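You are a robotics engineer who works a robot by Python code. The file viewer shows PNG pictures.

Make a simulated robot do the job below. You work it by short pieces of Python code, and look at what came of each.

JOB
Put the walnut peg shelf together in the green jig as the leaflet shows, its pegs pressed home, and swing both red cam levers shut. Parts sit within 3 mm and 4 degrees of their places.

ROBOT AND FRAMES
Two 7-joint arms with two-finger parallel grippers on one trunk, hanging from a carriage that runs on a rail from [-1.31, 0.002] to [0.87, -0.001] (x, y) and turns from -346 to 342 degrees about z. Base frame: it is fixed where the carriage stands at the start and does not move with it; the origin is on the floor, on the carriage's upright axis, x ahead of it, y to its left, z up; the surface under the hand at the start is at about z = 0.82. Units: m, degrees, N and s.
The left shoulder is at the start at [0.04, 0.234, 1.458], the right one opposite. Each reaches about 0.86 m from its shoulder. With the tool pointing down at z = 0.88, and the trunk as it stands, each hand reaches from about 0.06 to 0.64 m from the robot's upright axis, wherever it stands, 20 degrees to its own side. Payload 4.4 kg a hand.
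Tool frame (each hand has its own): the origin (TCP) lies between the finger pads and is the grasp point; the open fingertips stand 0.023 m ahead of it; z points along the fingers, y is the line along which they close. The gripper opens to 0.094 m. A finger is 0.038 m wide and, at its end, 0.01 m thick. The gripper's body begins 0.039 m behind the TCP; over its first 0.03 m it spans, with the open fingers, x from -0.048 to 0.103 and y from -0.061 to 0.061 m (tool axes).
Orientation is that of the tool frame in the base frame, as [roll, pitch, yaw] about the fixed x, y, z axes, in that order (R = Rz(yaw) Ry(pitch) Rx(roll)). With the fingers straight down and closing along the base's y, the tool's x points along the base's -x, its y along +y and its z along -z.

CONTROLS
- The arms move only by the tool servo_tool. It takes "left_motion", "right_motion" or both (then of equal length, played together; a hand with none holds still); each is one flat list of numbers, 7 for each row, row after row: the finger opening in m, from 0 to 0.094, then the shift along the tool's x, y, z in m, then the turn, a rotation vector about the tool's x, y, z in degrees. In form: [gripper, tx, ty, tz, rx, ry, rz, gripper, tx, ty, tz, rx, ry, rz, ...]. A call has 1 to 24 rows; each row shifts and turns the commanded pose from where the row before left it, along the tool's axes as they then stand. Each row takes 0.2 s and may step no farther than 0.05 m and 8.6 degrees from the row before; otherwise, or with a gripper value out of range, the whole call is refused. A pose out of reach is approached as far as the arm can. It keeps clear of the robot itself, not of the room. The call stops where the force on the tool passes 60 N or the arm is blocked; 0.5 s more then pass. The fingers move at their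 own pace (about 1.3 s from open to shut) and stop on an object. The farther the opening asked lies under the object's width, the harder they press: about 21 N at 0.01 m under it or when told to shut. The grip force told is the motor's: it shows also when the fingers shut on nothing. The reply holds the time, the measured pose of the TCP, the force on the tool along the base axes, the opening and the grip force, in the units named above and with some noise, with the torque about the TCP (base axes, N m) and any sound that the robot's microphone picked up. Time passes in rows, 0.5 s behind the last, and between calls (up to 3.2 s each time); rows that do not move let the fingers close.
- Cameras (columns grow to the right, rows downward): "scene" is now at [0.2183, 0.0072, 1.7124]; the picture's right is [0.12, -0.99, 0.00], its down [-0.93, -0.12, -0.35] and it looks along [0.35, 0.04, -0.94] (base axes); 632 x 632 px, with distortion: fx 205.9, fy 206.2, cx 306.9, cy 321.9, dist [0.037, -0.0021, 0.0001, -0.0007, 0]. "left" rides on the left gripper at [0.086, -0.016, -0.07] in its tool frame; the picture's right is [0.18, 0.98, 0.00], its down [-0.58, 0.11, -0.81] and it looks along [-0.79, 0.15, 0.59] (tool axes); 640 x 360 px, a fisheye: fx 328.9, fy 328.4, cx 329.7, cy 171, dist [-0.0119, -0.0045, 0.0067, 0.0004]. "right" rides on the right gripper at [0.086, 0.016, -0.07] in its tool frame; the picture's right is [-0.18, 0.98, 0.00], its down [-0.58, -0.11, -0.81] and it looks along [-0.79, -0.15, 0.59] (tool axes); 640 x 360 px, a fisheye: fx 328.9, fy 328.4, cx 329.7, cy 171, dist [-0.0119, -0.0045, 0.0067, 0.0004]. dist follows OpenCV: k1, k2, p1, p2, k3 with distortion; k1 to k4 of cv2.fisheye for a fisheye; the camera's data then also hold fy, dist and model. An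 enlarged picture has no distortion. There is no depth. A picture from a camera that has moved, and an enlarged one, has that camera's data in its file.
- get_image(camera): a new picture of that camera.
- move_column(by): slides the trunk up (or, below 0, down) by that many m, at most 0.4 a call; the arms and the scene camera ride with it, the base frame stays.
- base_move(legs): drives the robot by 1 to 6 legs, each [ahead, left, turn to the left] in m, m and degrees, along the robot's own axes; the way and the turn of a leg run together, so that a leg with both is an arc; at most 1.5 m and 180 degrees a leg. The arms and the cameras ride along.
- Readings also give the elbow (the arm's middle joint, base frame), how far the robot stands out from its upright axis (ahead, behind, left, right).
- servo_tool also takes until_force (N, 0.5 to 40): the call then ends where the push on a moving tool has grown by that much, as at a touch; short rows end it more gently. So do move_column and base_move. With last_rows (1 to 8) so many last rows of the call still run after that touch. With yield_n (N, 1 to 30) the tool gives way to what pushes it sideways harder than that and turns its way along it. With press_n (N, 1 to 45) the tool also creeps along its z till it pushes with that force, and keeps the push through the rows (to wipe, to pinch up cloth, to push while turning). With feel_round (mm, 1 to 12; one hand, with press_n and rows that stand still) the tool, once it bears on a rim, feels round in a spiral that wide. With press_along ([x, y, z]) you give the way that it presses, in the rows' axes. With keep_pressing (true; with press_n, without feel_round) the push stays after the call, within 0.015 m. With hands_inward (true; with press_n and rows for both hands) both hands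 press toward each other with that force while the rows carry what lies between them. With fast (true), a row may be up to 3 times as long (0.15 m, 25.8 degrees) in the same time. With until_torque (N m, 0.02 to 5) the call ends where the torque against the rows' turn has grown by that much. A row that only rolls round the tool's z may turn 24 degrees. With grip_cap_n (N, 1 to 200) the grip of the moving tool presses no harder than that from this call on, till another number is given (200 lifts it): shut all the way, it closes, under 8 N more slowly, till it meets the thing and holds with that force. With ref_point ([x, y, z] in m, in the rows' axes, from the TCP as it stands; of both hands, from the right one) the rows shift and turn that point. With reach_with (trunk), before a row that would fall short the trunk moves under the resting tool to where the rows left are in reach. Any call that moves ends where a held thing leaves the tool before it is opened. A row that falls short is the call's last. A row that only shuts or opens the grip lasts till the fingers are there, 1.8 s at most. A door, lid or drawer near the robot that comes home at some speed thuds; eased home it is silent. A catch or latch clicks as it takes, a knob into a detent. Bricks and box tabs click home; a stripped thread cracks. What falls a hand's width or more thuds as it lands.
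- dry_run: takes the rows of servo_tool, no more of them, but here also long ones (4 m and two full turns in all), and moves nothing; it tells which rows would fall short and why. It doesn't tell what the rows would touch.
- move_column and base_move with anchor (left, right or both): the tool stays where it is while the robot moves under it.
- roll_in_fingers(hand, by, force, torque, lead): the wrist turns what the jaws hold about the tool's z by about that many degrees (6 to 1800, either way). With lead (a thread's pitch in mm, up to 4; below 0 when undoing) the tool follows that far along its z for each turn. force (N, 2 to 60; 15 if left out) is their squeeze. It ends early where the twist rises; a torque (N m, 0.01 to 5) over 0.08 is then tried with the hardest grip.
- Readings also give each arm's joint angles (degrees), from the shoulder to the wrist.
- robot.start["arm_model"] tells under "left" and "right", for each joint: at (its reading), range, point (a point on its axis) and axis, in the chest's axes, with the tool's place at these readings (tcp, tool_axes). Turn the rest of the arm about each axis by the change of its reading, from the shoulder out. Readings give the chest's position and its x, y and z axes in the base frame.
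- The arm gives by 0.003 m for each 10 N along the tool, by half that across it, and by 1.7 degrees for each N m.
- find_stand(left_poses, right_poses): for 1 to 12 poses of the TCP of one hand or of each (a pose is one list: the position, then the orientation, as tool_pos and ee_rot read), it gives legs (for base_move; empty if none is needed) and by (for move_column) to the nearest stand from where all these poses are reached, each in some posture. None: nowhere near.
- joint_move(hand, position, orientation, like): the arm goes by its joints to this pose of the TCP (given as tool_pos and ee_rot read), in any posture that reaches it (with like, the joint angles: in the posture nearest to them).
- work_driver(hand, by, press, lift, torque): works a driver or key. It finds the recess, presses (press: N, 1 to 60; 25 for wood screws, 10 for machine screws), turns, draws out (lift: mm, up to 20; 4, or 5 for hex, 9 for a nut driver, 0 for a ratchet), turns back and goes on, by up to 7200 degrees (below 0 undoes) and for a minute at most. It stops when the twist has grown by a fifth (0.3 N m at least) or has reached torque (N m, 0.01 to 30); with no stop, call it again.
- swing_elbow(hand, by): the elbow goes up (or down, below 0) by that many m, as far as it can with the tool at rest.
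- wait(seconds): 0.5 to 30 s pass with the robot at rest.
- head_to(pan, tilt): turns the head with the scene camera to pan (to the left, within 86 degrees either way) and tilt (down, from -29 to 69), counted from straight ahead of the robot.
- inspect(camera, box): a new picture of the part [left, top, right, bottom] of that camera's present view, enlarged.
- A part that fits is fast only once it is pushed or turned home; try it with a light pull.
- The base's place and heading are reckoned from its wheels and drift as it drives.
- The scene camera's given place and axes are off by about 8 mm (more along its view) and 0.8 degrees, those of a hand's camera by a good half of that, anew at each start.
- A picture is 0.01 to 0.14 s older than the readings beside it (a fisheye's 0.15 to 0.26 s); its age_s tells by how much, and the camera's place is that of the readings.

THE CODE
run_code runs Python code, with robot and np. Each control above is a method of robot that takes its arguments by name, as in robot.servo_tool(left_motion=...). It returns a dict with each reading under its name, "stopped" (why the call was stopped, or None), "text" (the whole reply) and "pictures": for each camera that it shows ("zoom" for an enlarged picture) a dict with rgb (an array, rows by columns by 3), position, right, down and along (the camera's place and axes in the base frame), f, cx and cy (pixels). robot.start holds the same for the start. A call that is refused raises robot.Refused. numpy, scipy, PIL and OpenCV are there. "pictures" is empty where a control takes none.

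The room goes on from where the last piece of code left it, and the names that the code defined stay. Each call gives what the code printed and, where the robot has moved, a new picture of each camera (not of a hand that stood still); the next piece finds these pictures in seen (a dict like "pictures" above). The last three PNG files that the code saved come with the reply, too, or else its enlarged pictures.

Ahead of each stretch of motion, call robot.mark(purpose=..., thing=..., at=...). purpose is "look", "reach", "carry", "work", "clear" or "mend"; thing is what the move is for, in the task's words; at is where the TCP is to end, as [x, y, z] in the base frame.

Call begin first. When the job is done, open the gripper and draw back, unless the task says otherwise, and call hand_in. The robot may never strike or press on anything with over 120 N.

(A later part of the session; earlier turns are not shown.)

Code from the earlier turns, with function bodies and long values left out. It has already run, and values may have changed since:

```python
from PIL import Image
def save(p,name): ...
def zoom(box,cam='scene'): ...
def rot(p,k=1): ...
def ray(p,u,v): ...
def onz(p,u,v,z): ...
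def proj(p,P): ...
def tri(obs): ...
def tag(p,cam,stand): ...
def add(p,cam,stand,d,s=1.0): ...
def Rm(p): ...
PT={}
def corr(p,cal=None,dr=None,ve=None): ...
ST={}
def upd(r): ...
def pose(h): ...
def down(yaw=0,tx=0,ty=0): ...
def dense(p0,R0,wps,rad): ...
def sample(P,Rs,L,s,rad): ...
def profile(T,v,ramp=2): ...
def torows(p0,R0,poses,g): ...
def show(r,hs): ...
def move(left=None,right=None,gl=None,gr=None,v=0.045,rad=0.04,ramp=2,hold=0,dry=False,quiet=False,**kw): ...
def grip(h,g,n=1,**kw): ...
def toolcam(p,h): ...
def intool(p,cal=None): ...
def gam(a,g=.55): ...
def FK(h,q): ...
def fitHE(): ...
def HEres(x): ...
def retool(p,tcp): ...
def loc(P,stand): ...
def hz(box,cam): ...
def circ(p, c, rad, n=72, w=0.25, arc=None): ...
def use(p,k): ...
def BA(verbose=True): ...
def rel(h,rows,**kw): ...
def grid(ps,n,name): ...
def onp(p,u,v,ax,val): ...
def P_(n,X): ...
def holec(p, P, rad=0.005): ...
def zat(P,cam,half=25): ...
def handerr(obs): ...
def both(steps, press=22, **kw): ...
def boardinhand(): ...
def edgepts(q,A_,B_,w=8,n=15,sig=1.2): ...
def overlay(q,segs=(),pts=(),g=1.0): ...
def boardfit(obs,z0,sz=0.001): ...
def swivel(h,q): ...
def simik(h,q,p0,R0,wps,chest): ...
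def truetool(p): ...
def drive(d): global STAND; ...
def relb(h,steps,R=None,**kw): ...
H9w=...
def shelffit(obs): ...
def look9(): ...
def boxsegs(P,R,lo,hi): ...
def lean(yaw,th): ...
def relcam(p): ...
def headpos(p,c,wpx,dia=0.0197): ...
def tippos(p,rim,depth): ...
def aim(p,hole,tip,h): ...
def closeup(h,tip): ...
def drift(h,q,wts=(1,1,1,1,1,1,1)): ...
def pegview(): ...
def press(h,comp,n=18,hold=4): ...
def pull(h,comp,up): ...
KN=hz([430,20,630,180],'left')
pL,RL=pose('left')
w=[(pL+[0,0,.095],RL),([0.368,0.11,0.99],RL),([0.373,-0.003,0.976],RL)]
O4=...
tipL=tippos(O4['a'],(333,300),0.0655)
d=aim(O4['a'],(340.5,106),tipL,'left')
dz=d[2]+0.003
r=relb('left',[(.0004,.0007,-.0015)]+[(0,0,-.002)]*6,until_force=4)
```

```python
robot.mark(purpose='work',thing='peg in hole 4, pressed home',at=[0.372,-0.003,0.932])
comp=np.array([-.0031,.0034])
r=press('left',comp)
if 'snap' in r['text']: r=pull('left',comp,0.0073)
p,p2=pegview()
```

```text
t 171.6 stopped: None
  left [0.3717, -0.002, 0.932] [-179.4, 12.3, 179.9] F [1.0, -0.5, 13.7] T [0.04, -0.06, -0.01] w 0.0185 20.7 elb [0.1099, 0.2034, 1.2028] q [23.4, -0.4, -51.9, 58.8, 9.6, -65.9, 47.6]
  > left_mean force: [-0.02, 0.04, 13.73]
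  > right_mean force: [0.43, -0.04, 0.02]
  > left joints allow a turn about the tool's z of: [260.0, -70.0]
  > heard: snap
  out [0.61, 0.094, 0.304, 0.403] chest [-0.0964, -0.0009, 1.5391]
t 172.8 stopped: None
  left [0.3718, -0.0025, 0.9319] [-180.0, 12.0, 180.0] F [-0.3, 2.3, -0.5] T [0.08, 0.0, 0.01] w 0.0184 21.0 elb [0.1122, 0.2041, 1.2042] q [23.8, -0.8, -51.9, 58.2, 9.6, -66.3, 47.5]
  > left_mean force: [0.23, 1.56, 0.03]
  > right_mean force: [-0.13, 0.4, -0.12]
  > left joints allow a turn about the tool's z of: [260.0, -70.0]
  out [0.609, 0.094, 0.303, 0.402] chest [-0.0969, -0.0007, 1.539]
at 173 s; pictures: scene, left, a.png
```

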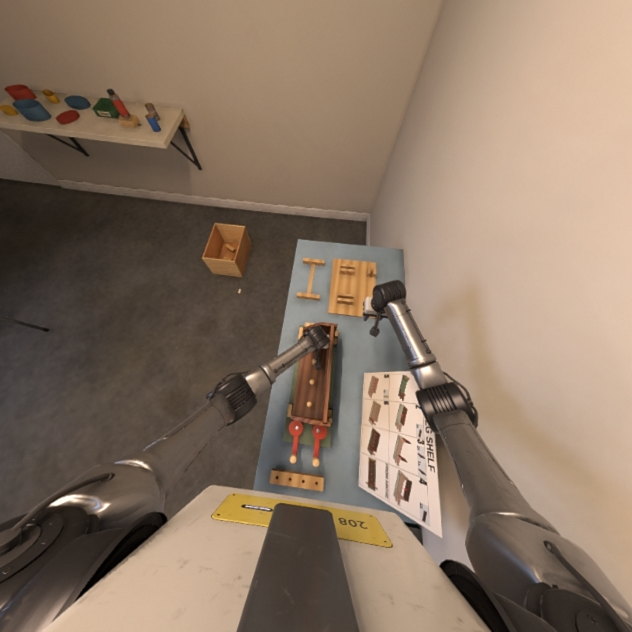

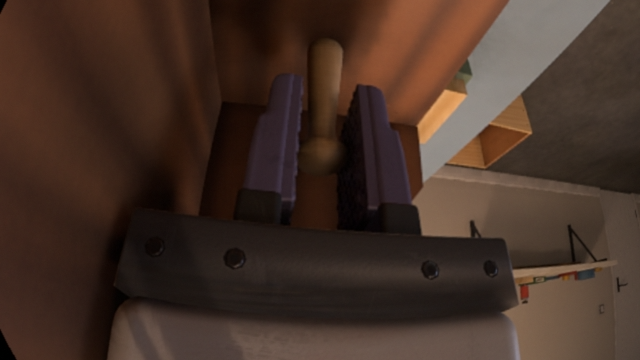

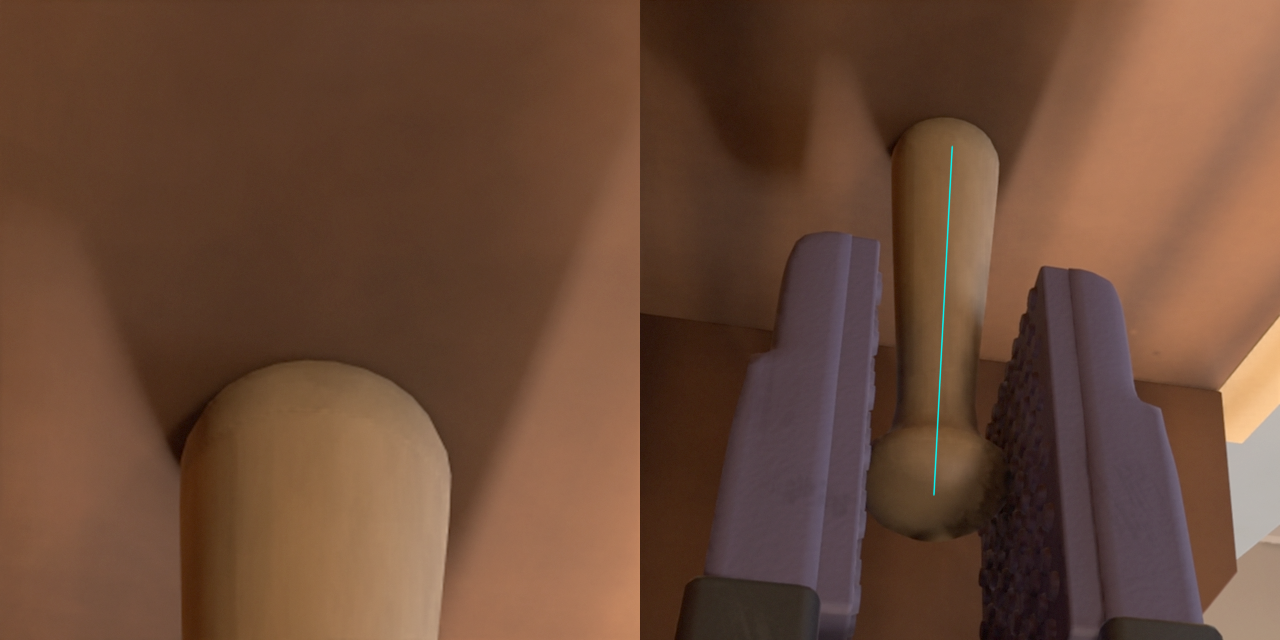

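```python
r=relb('left',[(0,0,.0018)]+[(0,0,0)]*3)
LF=hz([356,455,392,495],'scene'); Image.fromarray(rot(LF)).save('a.png')
def arc(c,a0,a1,y0,y1,z=0.91,n=9,R=0.096):
    return [([c[0]+R*np.cos(np.radians(a)),c[1]+R*np.sin(np.radians(a)),z],down(y)) for a,y in zip(np.linspace(a0,a1,n+1)[1:],np.linspace(y0,y1,n+1)[1:])]
ch=np.array(ST['chest position'])
w=[([0.37,0.0,1.06],RL),([-0.067,-0.049,1.055],down(15)),([-0.067,-0.049,0.91],down(15))]
q=simik('left',ST['left_joint angles'],*pose('left'),w,ch)
a1=arc(PT['cr'],180,275,15,70); q=simik('left',q,*w[-1],a1,ch)
move(left=w+a1,dry=True)
print(tri([(corr(KN),110,428),(corr(H9w['s']),179.5,502.5)]))
```

```text
t 173.7 stopped: None
  left [0.3707, -0.0034, 0.9314] [-180.0, 12.0, 180.0] F [1.3, 1.8, -5.4] T [0.08, -0.05, -0.01] w 0.0184 21.2 elb [0.1122, 0.2041, 1.2042] q [23.8, -0.8, -51.8, 58.2, 9.6, -66.3, 47.4]
  > left_mean force: [0.87, 1.33, -5.64]
  > right_mean force: [0.12, 0.31, 0.01]
  > left joints allow a turn about the tool's z of: [260.0, -70.0]
  out [0.609, 0.094, 0.303, 0.403] chest [-0.0971, -0.0008, 1.539]
left q [-16.   7. -70.  89. -13. -77.  88.] elbow end [-0.1504  0.2498  1.1754] y range 0.204 0.262 zmin 1.164 (-25.2, 0.546)
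left q [-14. -15. -51.  71. -21. -74. 126.] elbow end [-0.1249  0.1139  1.1894] y range 0.114 0.25 zmin 1.175 (-32.8, 0.608)
25 rows; every row is in reach
(array([-0.0665,  0.0332,  0.9175]), [0.1, 0.1])
at 174 s; pictures: scene, a.png
```

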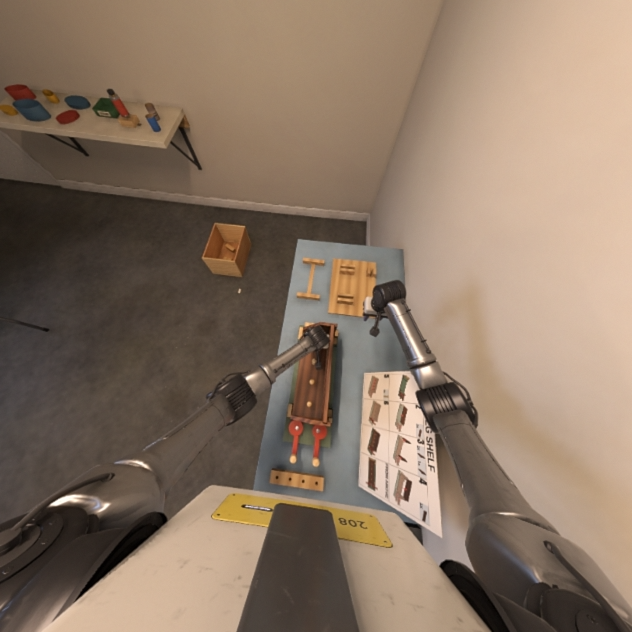

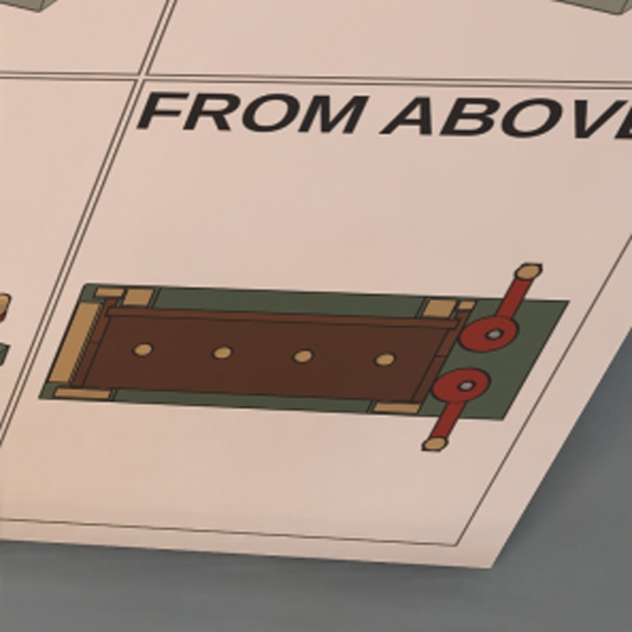

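```python
w=[([0.369,0.0,1.06],RL),([-0.067,-0.049,1.055],down(15)),([-0.067,-0.049,0.908],down(15))]
robot.mark(purpose='clear',thing='peg in hole 4',at=[0.369,0.0,1.06])
grip('left',0.042)
robot.mark(purpose='reach',thing='right red cam lever',at=[-0.067,-0.049,0.908])
r=move(left=w,rad=0.04,hold=2,ramp=3)
Q1={'h':hz([230,20,430,215],'left'),'s':hz([275,315,385,490],'scene')}
grid([overlay(relcam(Q1['h']),[([0,0,0.01],[0,0,-.03])],g=.8),Q1['s']],2,'a.png')
```

```text
t 175.6 stopped: None
  left [0.3709, -0.0035, 0.9314] [-179.9, 12.1, 180.0] F [0.0, 0.0, -0.1] T [-0.01, 0.02, -0.01] w 0.0423 0.0 elb [0.1117, 0.2059, 1.2031] q [23.7, -0.8, -51.8, 58.2, 9.6, -66.3, 47.4]
  > left_mean force: [-0.16, 0.18, -0.03]
  > right_mean force: [0.12, -0.09, -0.02]
  > left joints allow a turn about the tool's z of: [260.0, -70.0]
  out [0.609, 0.094, 0.303, 0.403] chest [-0.0969, -0.0009, 1.539]
t 179.8 stopped: None
  left [-0.0642, -0.0503, 0.911] [-180.0, 0.0, -165.0] F [0.1, 0.5, -0.3] T [0.02, 0.02, -0.03] w 0.0423 0.1 elb [-0.1503, 0.2509, 1.1747] q [-16.0, 6.9, -70.4, 88.7, -13.1, -77.1, 87.9]
  > left_mean force: [0.15, -0.44, -0.6]
  > right_mean force: [0.18, 0.21, 0.08]
  > left joints allow a turn about the tool's z of: [330.0, -90.0]
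  out [0.609, 0.124, 0.319, 0.403] chest [-0.0969, -0.0009, 1.5387]
at 180 s; pictures: scene, left, a.png
```

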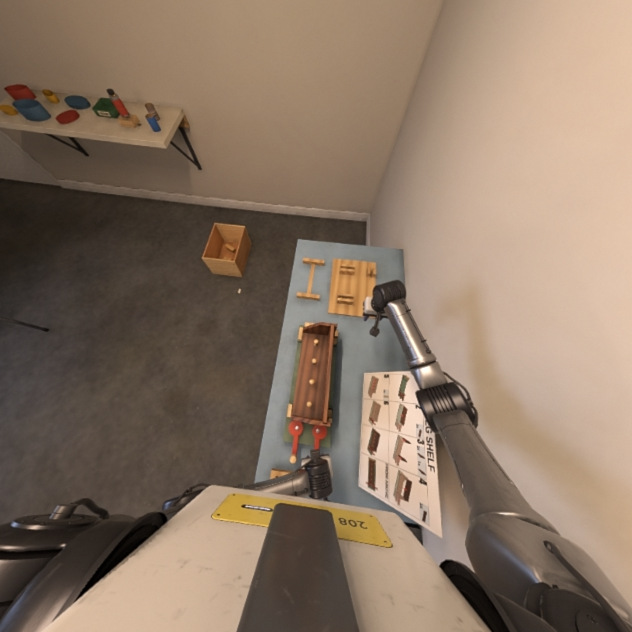

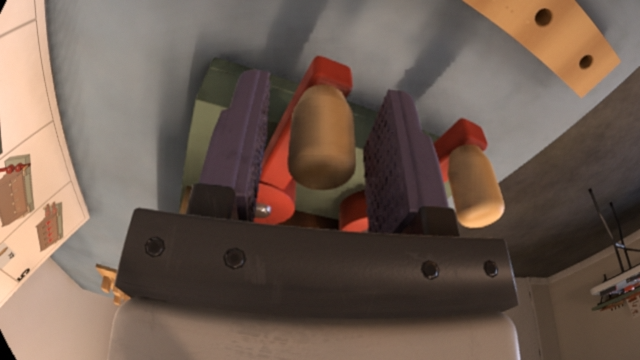

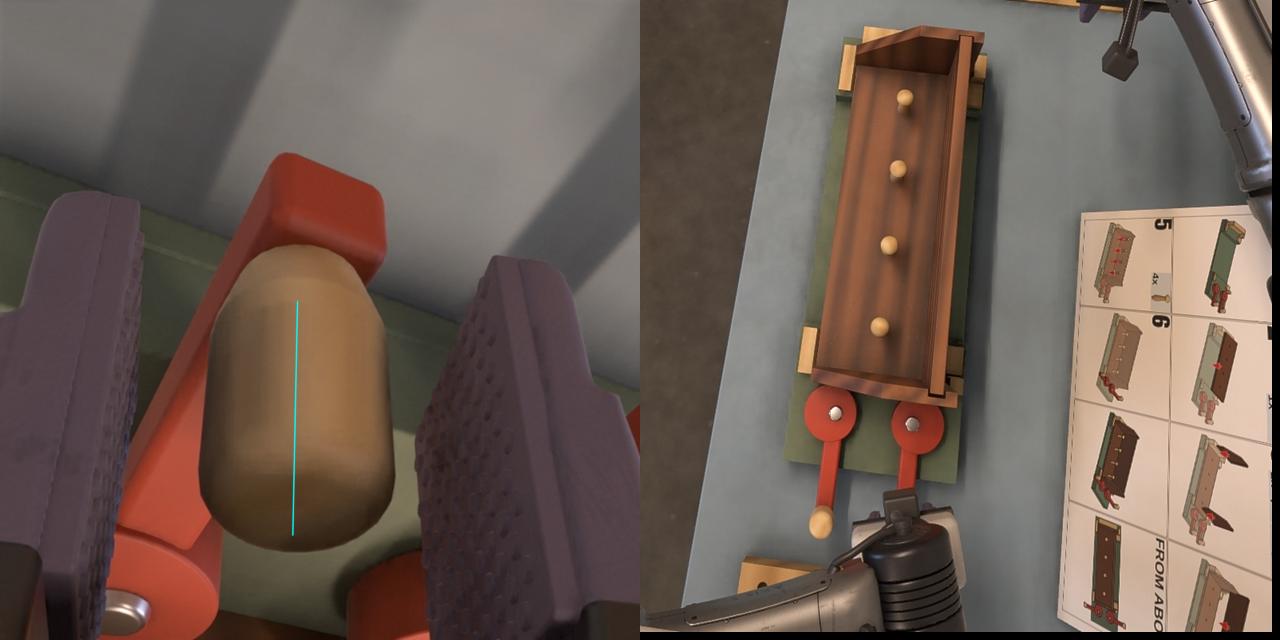

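```python
robot.mark(purpose='work',thing='right red cam lever',at=[0.029,-0.145,0.909])
grip('left',0.020)
r=move(left=arc(PT['cr'],180,270,15,72,z=0.909,n=15),v=0.011,rad=0.003,ramp=1,hold=2,until_force=25)
Q2={'h':hz([130,0,530,215],'left'),'s':hz([275,390,375,490],'scene')}
grid([gam(Q2['h']['rgb'],.8),Q2['s']],2,'a.png')
```

```text
t 180.8 stopped: None
  left [-0.0644, -0.0502, 0.9109] [-180.0, 0.0, -165.0] F [0.4, 1.6, 0.3] T [0.02, 0.01, -0.01] w 0.0238 7.5 elb [-0.1503, 0.2509, 1.1747] q [-16.0, 6.9, -70.4, 88.7, -13.1, -77.1, 87.9]
  > left_mean force: [0.01, -0.12, 0.44]
  > right_mean force: [-0.09, -0.01, 0.26]
  > left joints allow a turn about the tool's z of: [330.0, -90.0]
  out [0.609, 0.125, 0.32, 0.403] chest [-0.097, -0.0009, 1.5387]
t 188.3 stopped: None
  left [0.0256, -0.1441, 0.9092] [179.9, -0.2, -107.9] F [-2.8, -1.5, 0.3] T [-0.01, 0.01, 0.08] w 0.0241 8.7 elb [-0.0796, 0.1489, 1.1735] q [-5.2, -8.8, -67.4, 70.8, -8.0, -77.0, 141.4]
  > left_mean force: [-2.74, -0.81, 0.47]
  > right_mean force: [0.3, -0.18, 0.3]
  > left joints allow a turn about the tool's z of: [240.0, 0.0]
  out [0.609, 0.094, 0.3, 0.403] chest [-0.0972, -0.001, 1.539]
at 188 s; pictures: scene, left, a.png
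```

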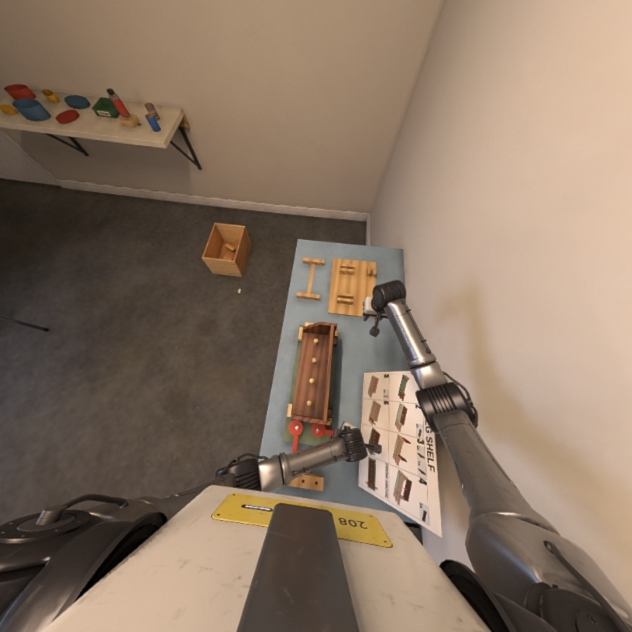

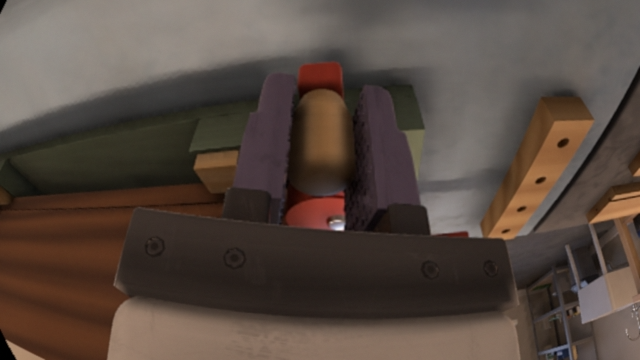

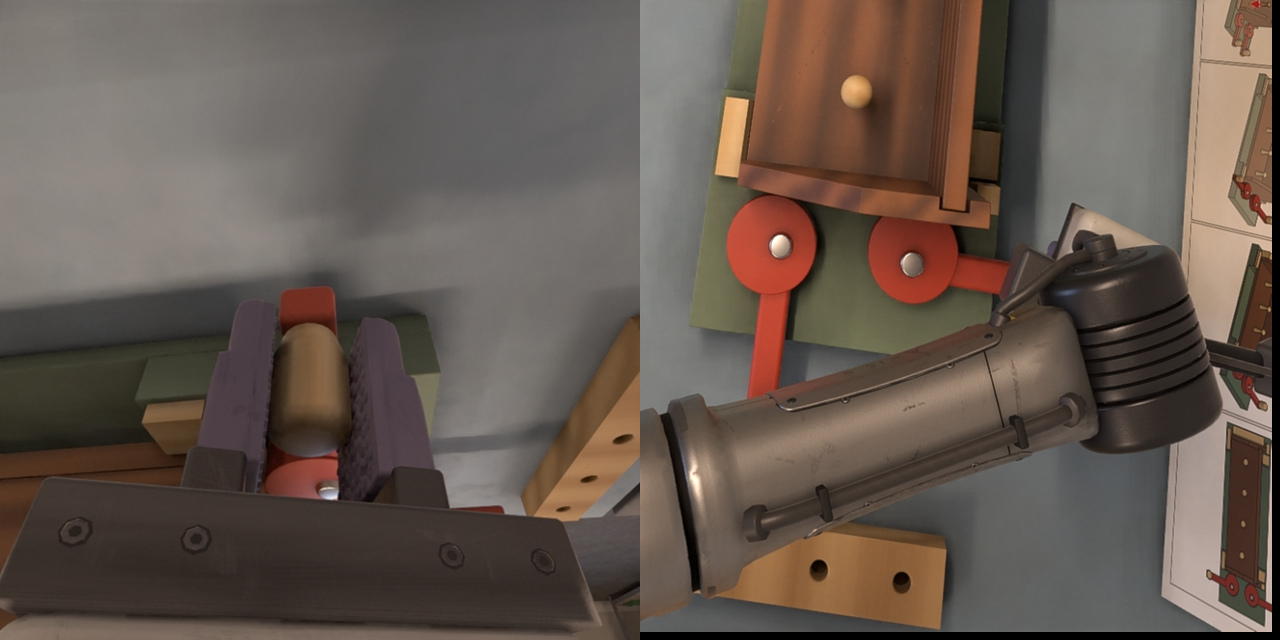

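```python
r=relb('left',[(.002,0,0)]*5,until_force=5)
Q3=hz([300,410,350,455],'scene'); save(Q3,'a.png')
```

```text
t 189.8 stopped: stopped in row 5 (left hand): the force on the tool changed by as much as was asked; the commanded pose now lies on the row's line, as far along as the tool got
  left [0.0291, -0.144, 0.9077] [179.6, -0.5, -108.1] F [-4.1, -0.5, 1.3] T [0.02, 0.06, 0.01] w 0.0241 8.6 elb [-0.0739, 0.1473, 1.1704] q [-4.9, -9.0, -67.0, 70.6, -7.8, -77.0, 140.8]
  > left joints allow a turn about the tool's z of: [250.0, 0.0]
  > stopped in row 5 (left hand): the force on the tool changed by as much as was asked; the commanded pose now lies on the row's line, as far along as the tool got
  out [0.608, 0.094, 0.3, 0.403] chest [-0.0972, -0.001, 1.539]
at 190 s; pictures: scene, left, a.png
```

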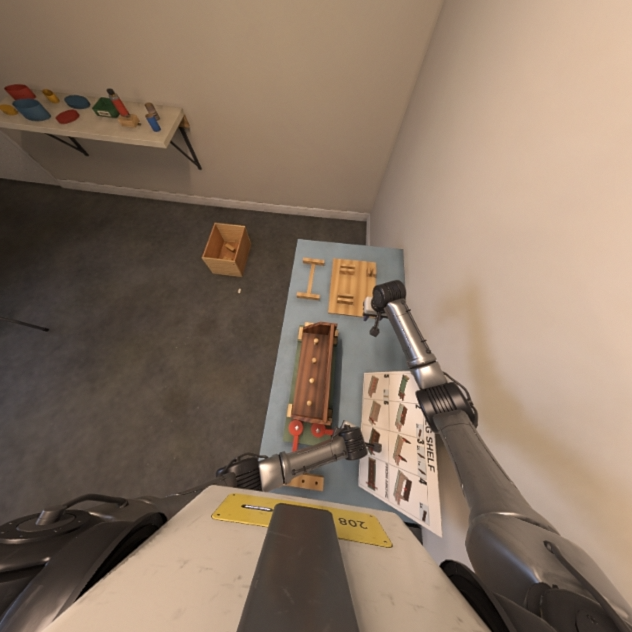

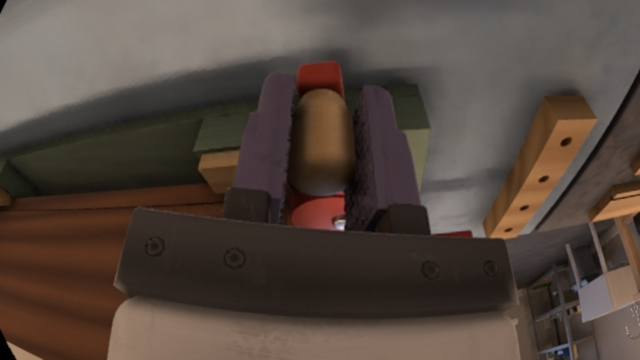

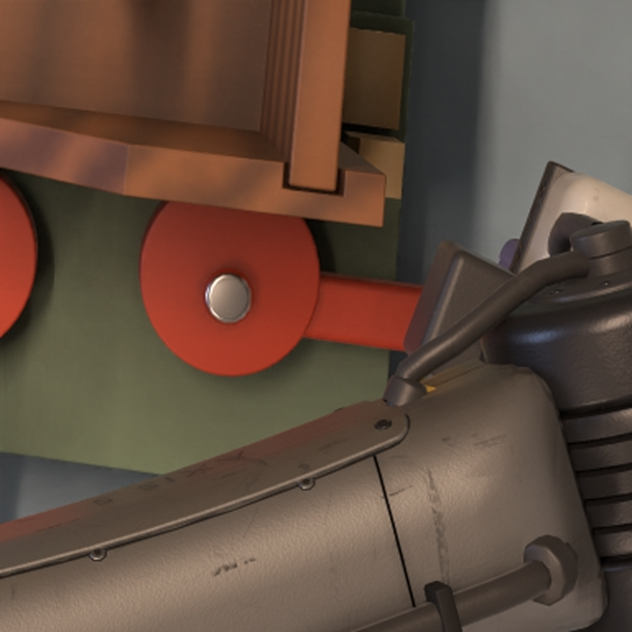

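```python
w=[([0.028,-0.145,0.968],down(72)),([-0.04,-0.10,0.968],down(42)),([-0.0666,0.0333,0.965],down(-15)),([-0.0666,0.0333,0.909],down(-15))]
a2=arc(PT['cl'],180,90,-15,-72,z=0.909,n=15)
if 'every row' in move(left=w+a2,dry=True):
    robot.mark(purpose='clear',thing='right red cam lever',at=[0.028,-0.145,0.968])
    grip('left',0.044)
    robot.mark(purpose='reach',thing='left red cam lever',at=[-0.067,0.033,0.909])
    r=move(left=w,rad=0.018,hold=2)
    Q4={'h':hz([230,20,430,215],'left'),'s':hz([275,315,385,490],'scene')}
    grid([overlay(relcam(Q4['h']),[([0,0,0.01],[0,0,-.03])],g=.8),Q4['s']],2,'a.png')
```

```text
24 rows; every row is in reach
t 190.6 stopped: None
  left [0.0317, -0.1436, 0.9084] [-179.9, 0.0, -107.9] F [1.0, -0.5, 0.1] T [0.01, -0.01, 0.01] w 0.0438 0.2 elb [-0.0739, 0.1449, 1.1727] q [-4.9, -8.9, -67.1, 70.6, -8.2, -76.9, 141.0]
  > left_mean force: [-1.77, -0.14, 0.58]
  > right_mean force: [-0.14, 0.01, -0.3]
  > left joints allow a turn about the tool's z of: [250.0, 0.0]
  out [0.609, 0.094, 0.3, 0.403] chest [-0.097, -0.0009, 1.539]
t 194.3 stopped: None
  left [-0.0666, 0.0335, 0.9098] [180.0, -0.1, 165.1] F [0.2, -0.6, -1.0] T [0.02, 0.01, 0.02] w 0.0438 0.0 elb [-0.0212, 0.339, 1.1791] q [6.0, 20.9, -99.4, 97.8, 2.7, -76.2, 83.2]
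  > left_mean force: [-0.16, 0.54, 0.04]
  > right_mean force: [0.11, 0.5, -0.13]
  > left joints allow a turn about the tool's z of: [300.0, -150.0]
  out [0.609, 0.094, 0.406, 0.403] chest [-0.097, -0.0009, 1.5392]
at 194 s; pictures: scene, left, a.png
```

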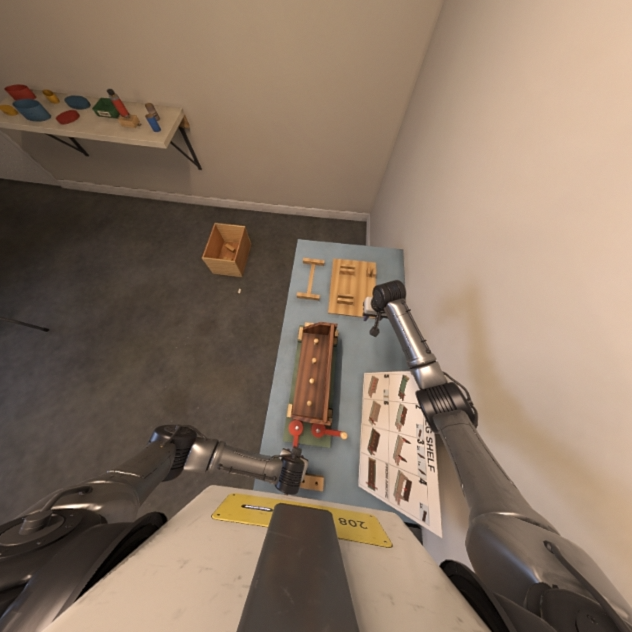

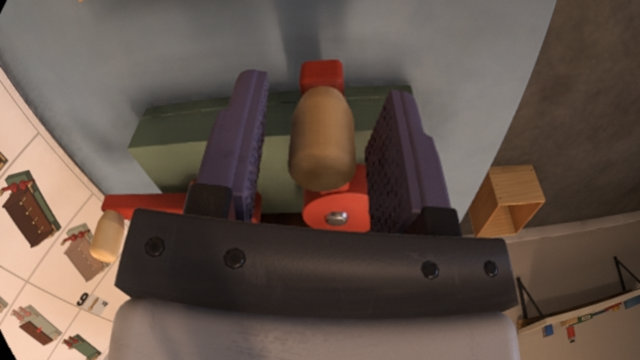

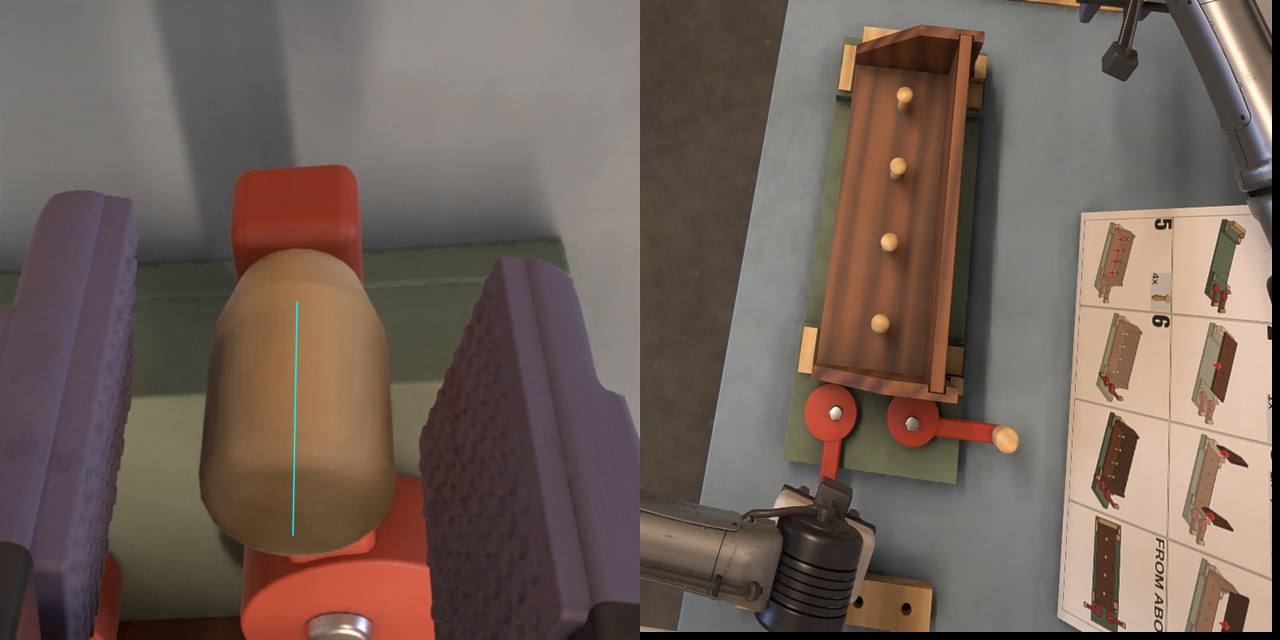

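```python
robot.mark(purpose='work',thing='left red cam lever',at=[0.029,0.129,0.909])
grip('left',0.020)
r=move(left=arc(PT['cl'],180,84,-15,-75,z=0.909,n=16),v=0.011,rad=0.003,ramp=3,hold=1,until_force=9)
Q5=hz([255,390,355,490],'scene'); save(Q5,'a.png')
```

```text
t 195.3 stopped: None
  left [-0.0664, 0.0336, 0.9099] [180.0, -0.1, 165.1] F [0.2, 1.4, -0.7] T [-0.02, -0.02, 0.01] w 0.024 8.6 elb [-0.0212, 0.339, 1.1791] q [6.0, 20.9, -99.4, 97.8, 2.7, -76.2, 83.2]
  > left_mean force: [-0.08, 0.09, -0.22]
  > right_mean force: [-0.12, 0.06, 0.07]
  > left joints allow a turn about the tool's z of: [300.0, -150.0]
  out [0.609, 0.094, 0.406, 0.402] chest [-0.0969, -0.0008, 1.5392]
t 203.2 stopped: stopped in row 11 (left hand): the force on the tool changed by as much as was asked; the commanded pose now lies on the row's line, as far along as the tool got
  left [0.0294, 0.129, 0.9087] [-179.6, -0.3, 105.8] F [-4.3, 1.1, 0.2] T [0.08, 0.07, -0.05] w 0.0238 8.3 elb [0.1055, 0.3971, 1.2453] q [31.0, 30.0, -117.6, 102.6, 17.1, -63.9, 32.7]
  > left joints allow a turn about the tool's z of: [230.0, -240.0]
  > stopped in row 11 (left hand): the force on the tool changed by as much as was asked; the commanded pose now lies on the row's line, as far along as the tool got
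  out [0.608, 0.094, 0.476, 0.402] chest [-0.0974, -0.0008, 1.5389]
at 203 s; pictures: scene, left, a.png
```

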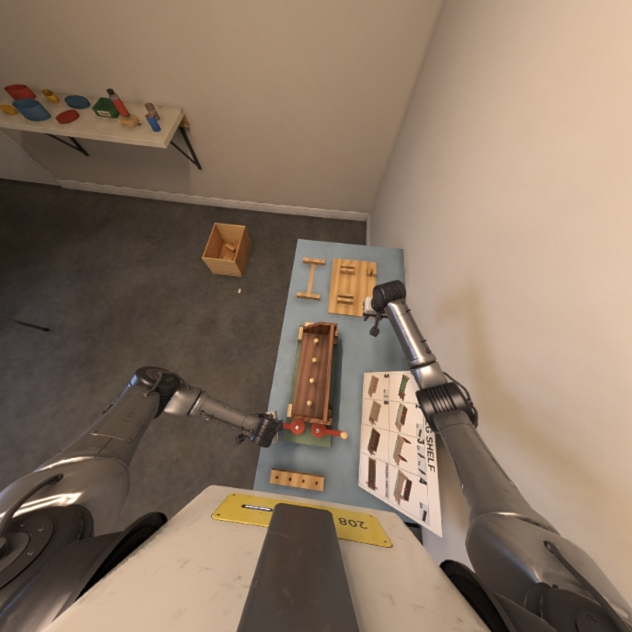

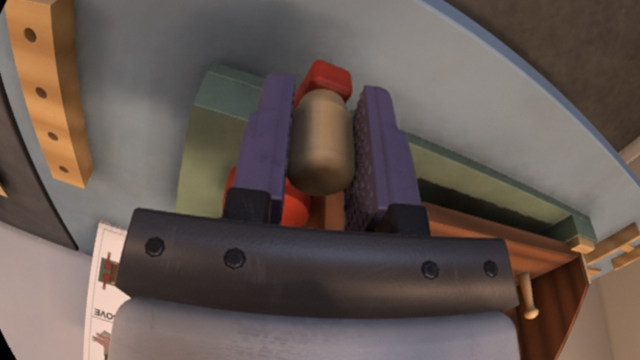

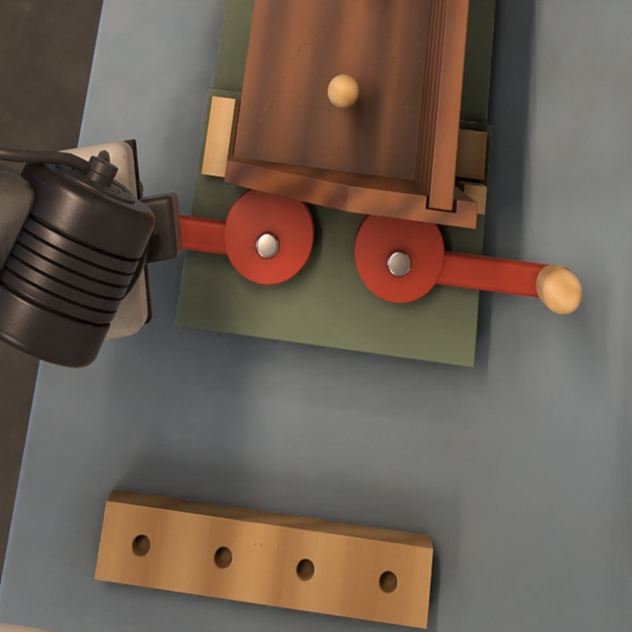

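```python
w=[([0.030,0.13,0.975],down(-75)),([0.20,0.20,1.11],down(-88))]
if 'every row' in move(left=w,dry=True):
    robot.mark(purpose='clear',thing='left red cam lever',at=[0.20,0.20,1.11])
    grip('left',0.05)
    r=move(left=w,rad=0.02,gl=(0.05,0.094,0.06),hold=2)
Z={'n':hz([262,385,356,460],'scene'),'f':hz([285,315,355,390],'scene'),'l1':hz([165,20,330,200],'left'),'l2':hz([330,30,500,210],'left')}
grid([Z['n'],Z['f'],gam(Z['l1']['rgb'],.8),gam(Z['l2']['rgb'],.8)],2,'a.png')
```

```text
9 rows; every row is in reach
t 205.2 stopped: None
  left [0.0299, 0.129, 0.9086] [-179.6, -0.3, 105.8] F [-0.2, -0.8, 0.7] T [-0.02, -0.02, -0.01] w 0.0497 0.0 elb [0.107, 0.3957, 1.242] q [30.9, 30.0, -117.6, 102.6, 17.1, -63.9, 32.7]
  > left_mean force: [-1.1, 0.12, 0.37]
  > right_mean force: [-0.16, 0.23, -0.16]
  > left joints allow a turn about the tool's z of: [230.0, -240.0]
  out [0.609, 0.094, 0.476, 0.403] chest [-0.097, -0.0009, 1.5389]
t 207.6 stopped: None
  left [0.201, 0.1986, 1.1116] [179.5, 0.3, 91.6] F [-0.1, -0.8, 0.0] T [0.01, -0.02, -0.03] w 0.0939 0.2 elb [0.1803, 0.4976, 1.4109] q [64.4, 48.6, -114.6, 127.1, 46.7, -68.5, 2.6]
  > left_mean force: [0.02, 0.2, 0.18]
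  > right_mean force: [-0.83, -0.36, -0.14]
  > left joints allow a turn about the tool's z of: [190.0, -260.0]
  out [0.609, 0.094, 0.573, 0.403] chest [-0.0969, -0.001, 1.539]
at 208 s; pictures: scene, left, a.png
```

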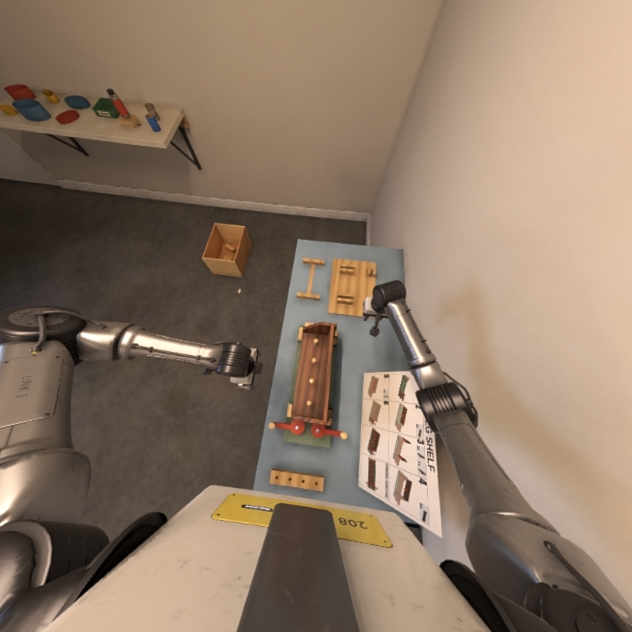

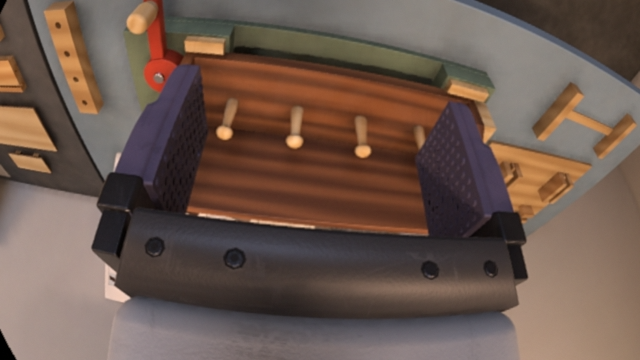

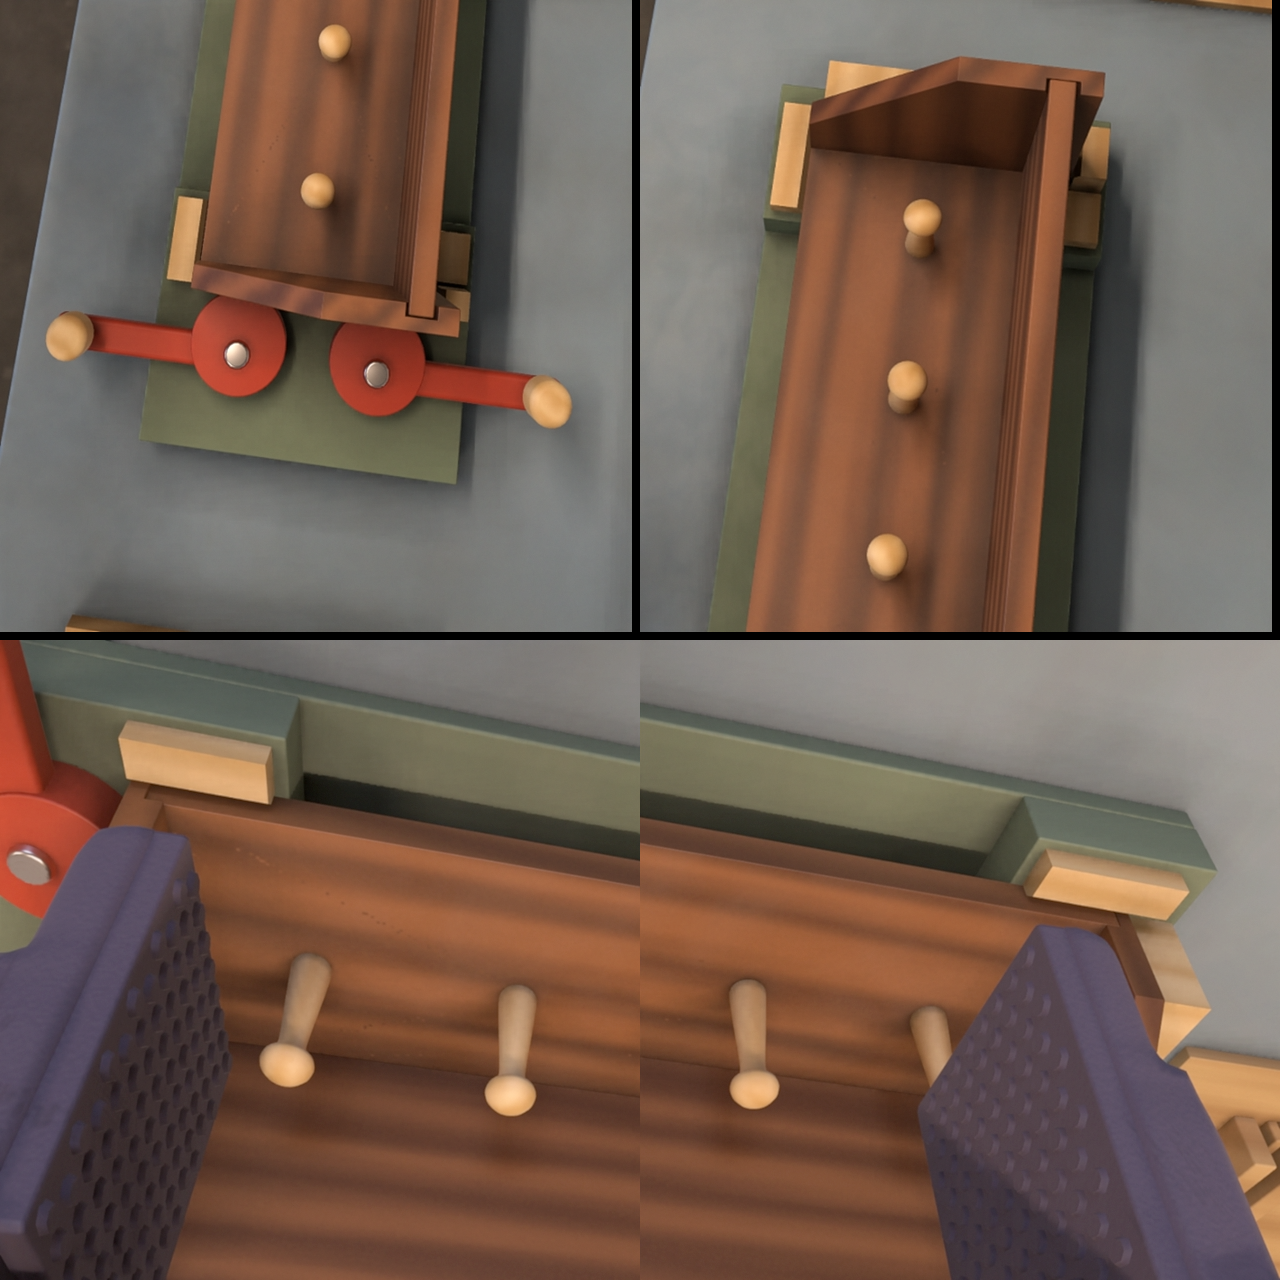

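```python
n_,f_,l1,l2=[corr(Z[k]) for k in('n','f','l1','l2')]
print('peg heads',tri([(n_,317.5,190),(l1,287,424)]),tri([(n_,335,41),(l1,510,455)]),tri([(f_,267.5,381),(l2,114,448)]),onz(f_,282.5,217.5,.932))
for k,uv,pv in(('L',(68,336),(237,355)),('R',(549,403),(377,374))):
    d=onz(n_,*uv,.912)-onz(n_,*pv,.885); print(k,'swing',np.degrees(np.arctan2(abs(d[1]),-d[0])).round(1))
print('shelf top',onz(n_,409,313,1.005),onz(n_,434,317,1.005),onz(f_,409,80,1.005),onz(f_,436,83,1.005))
print('side ends',onz(n_,458,335,1.005),onz(f_,465,74,1.005),'low ends',onz(n_,192,286,.914),onz(f_,173,101,.914))
print('block',onz(corr(Q5),141,545,.843),PT['k1'])
```

```text
peg heads (array([ 0.1239, -0.0026,  0.9314]), [0.2, 0.2]) (array([ 0.2074, -0.0033,  0.9317]), [0.0, 0.0]) (array([ 0.2909, -0.004 ,  0.9318]), [0.1, 0.1]) [ 0.375  -0.0026  0.932 ]
L swing 90.5
R swing 90.0
shelf top [ 0.0712 -0.055   1.005 ] [ 0.0709 -0.0679  1.005 ] [ 0.4295 -0.0551  1.005 ] [ 0.4296 -0.0681  1.005 ]
side ends [ 0.0641 -0.0807  1.005 ] [ 0.4359 -0.0817  1.005 ] low ends [0.0639 0.0628 0.914 ] [0.4374 0.0622 0.914 ]
block [-0.1456  0.088   0.843 ] [-0.1448  0.088   0.8439]
at 208 s; pictures: none, as the robot has not moved
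```

Request:
hand_in()

```text
Handed in.
```

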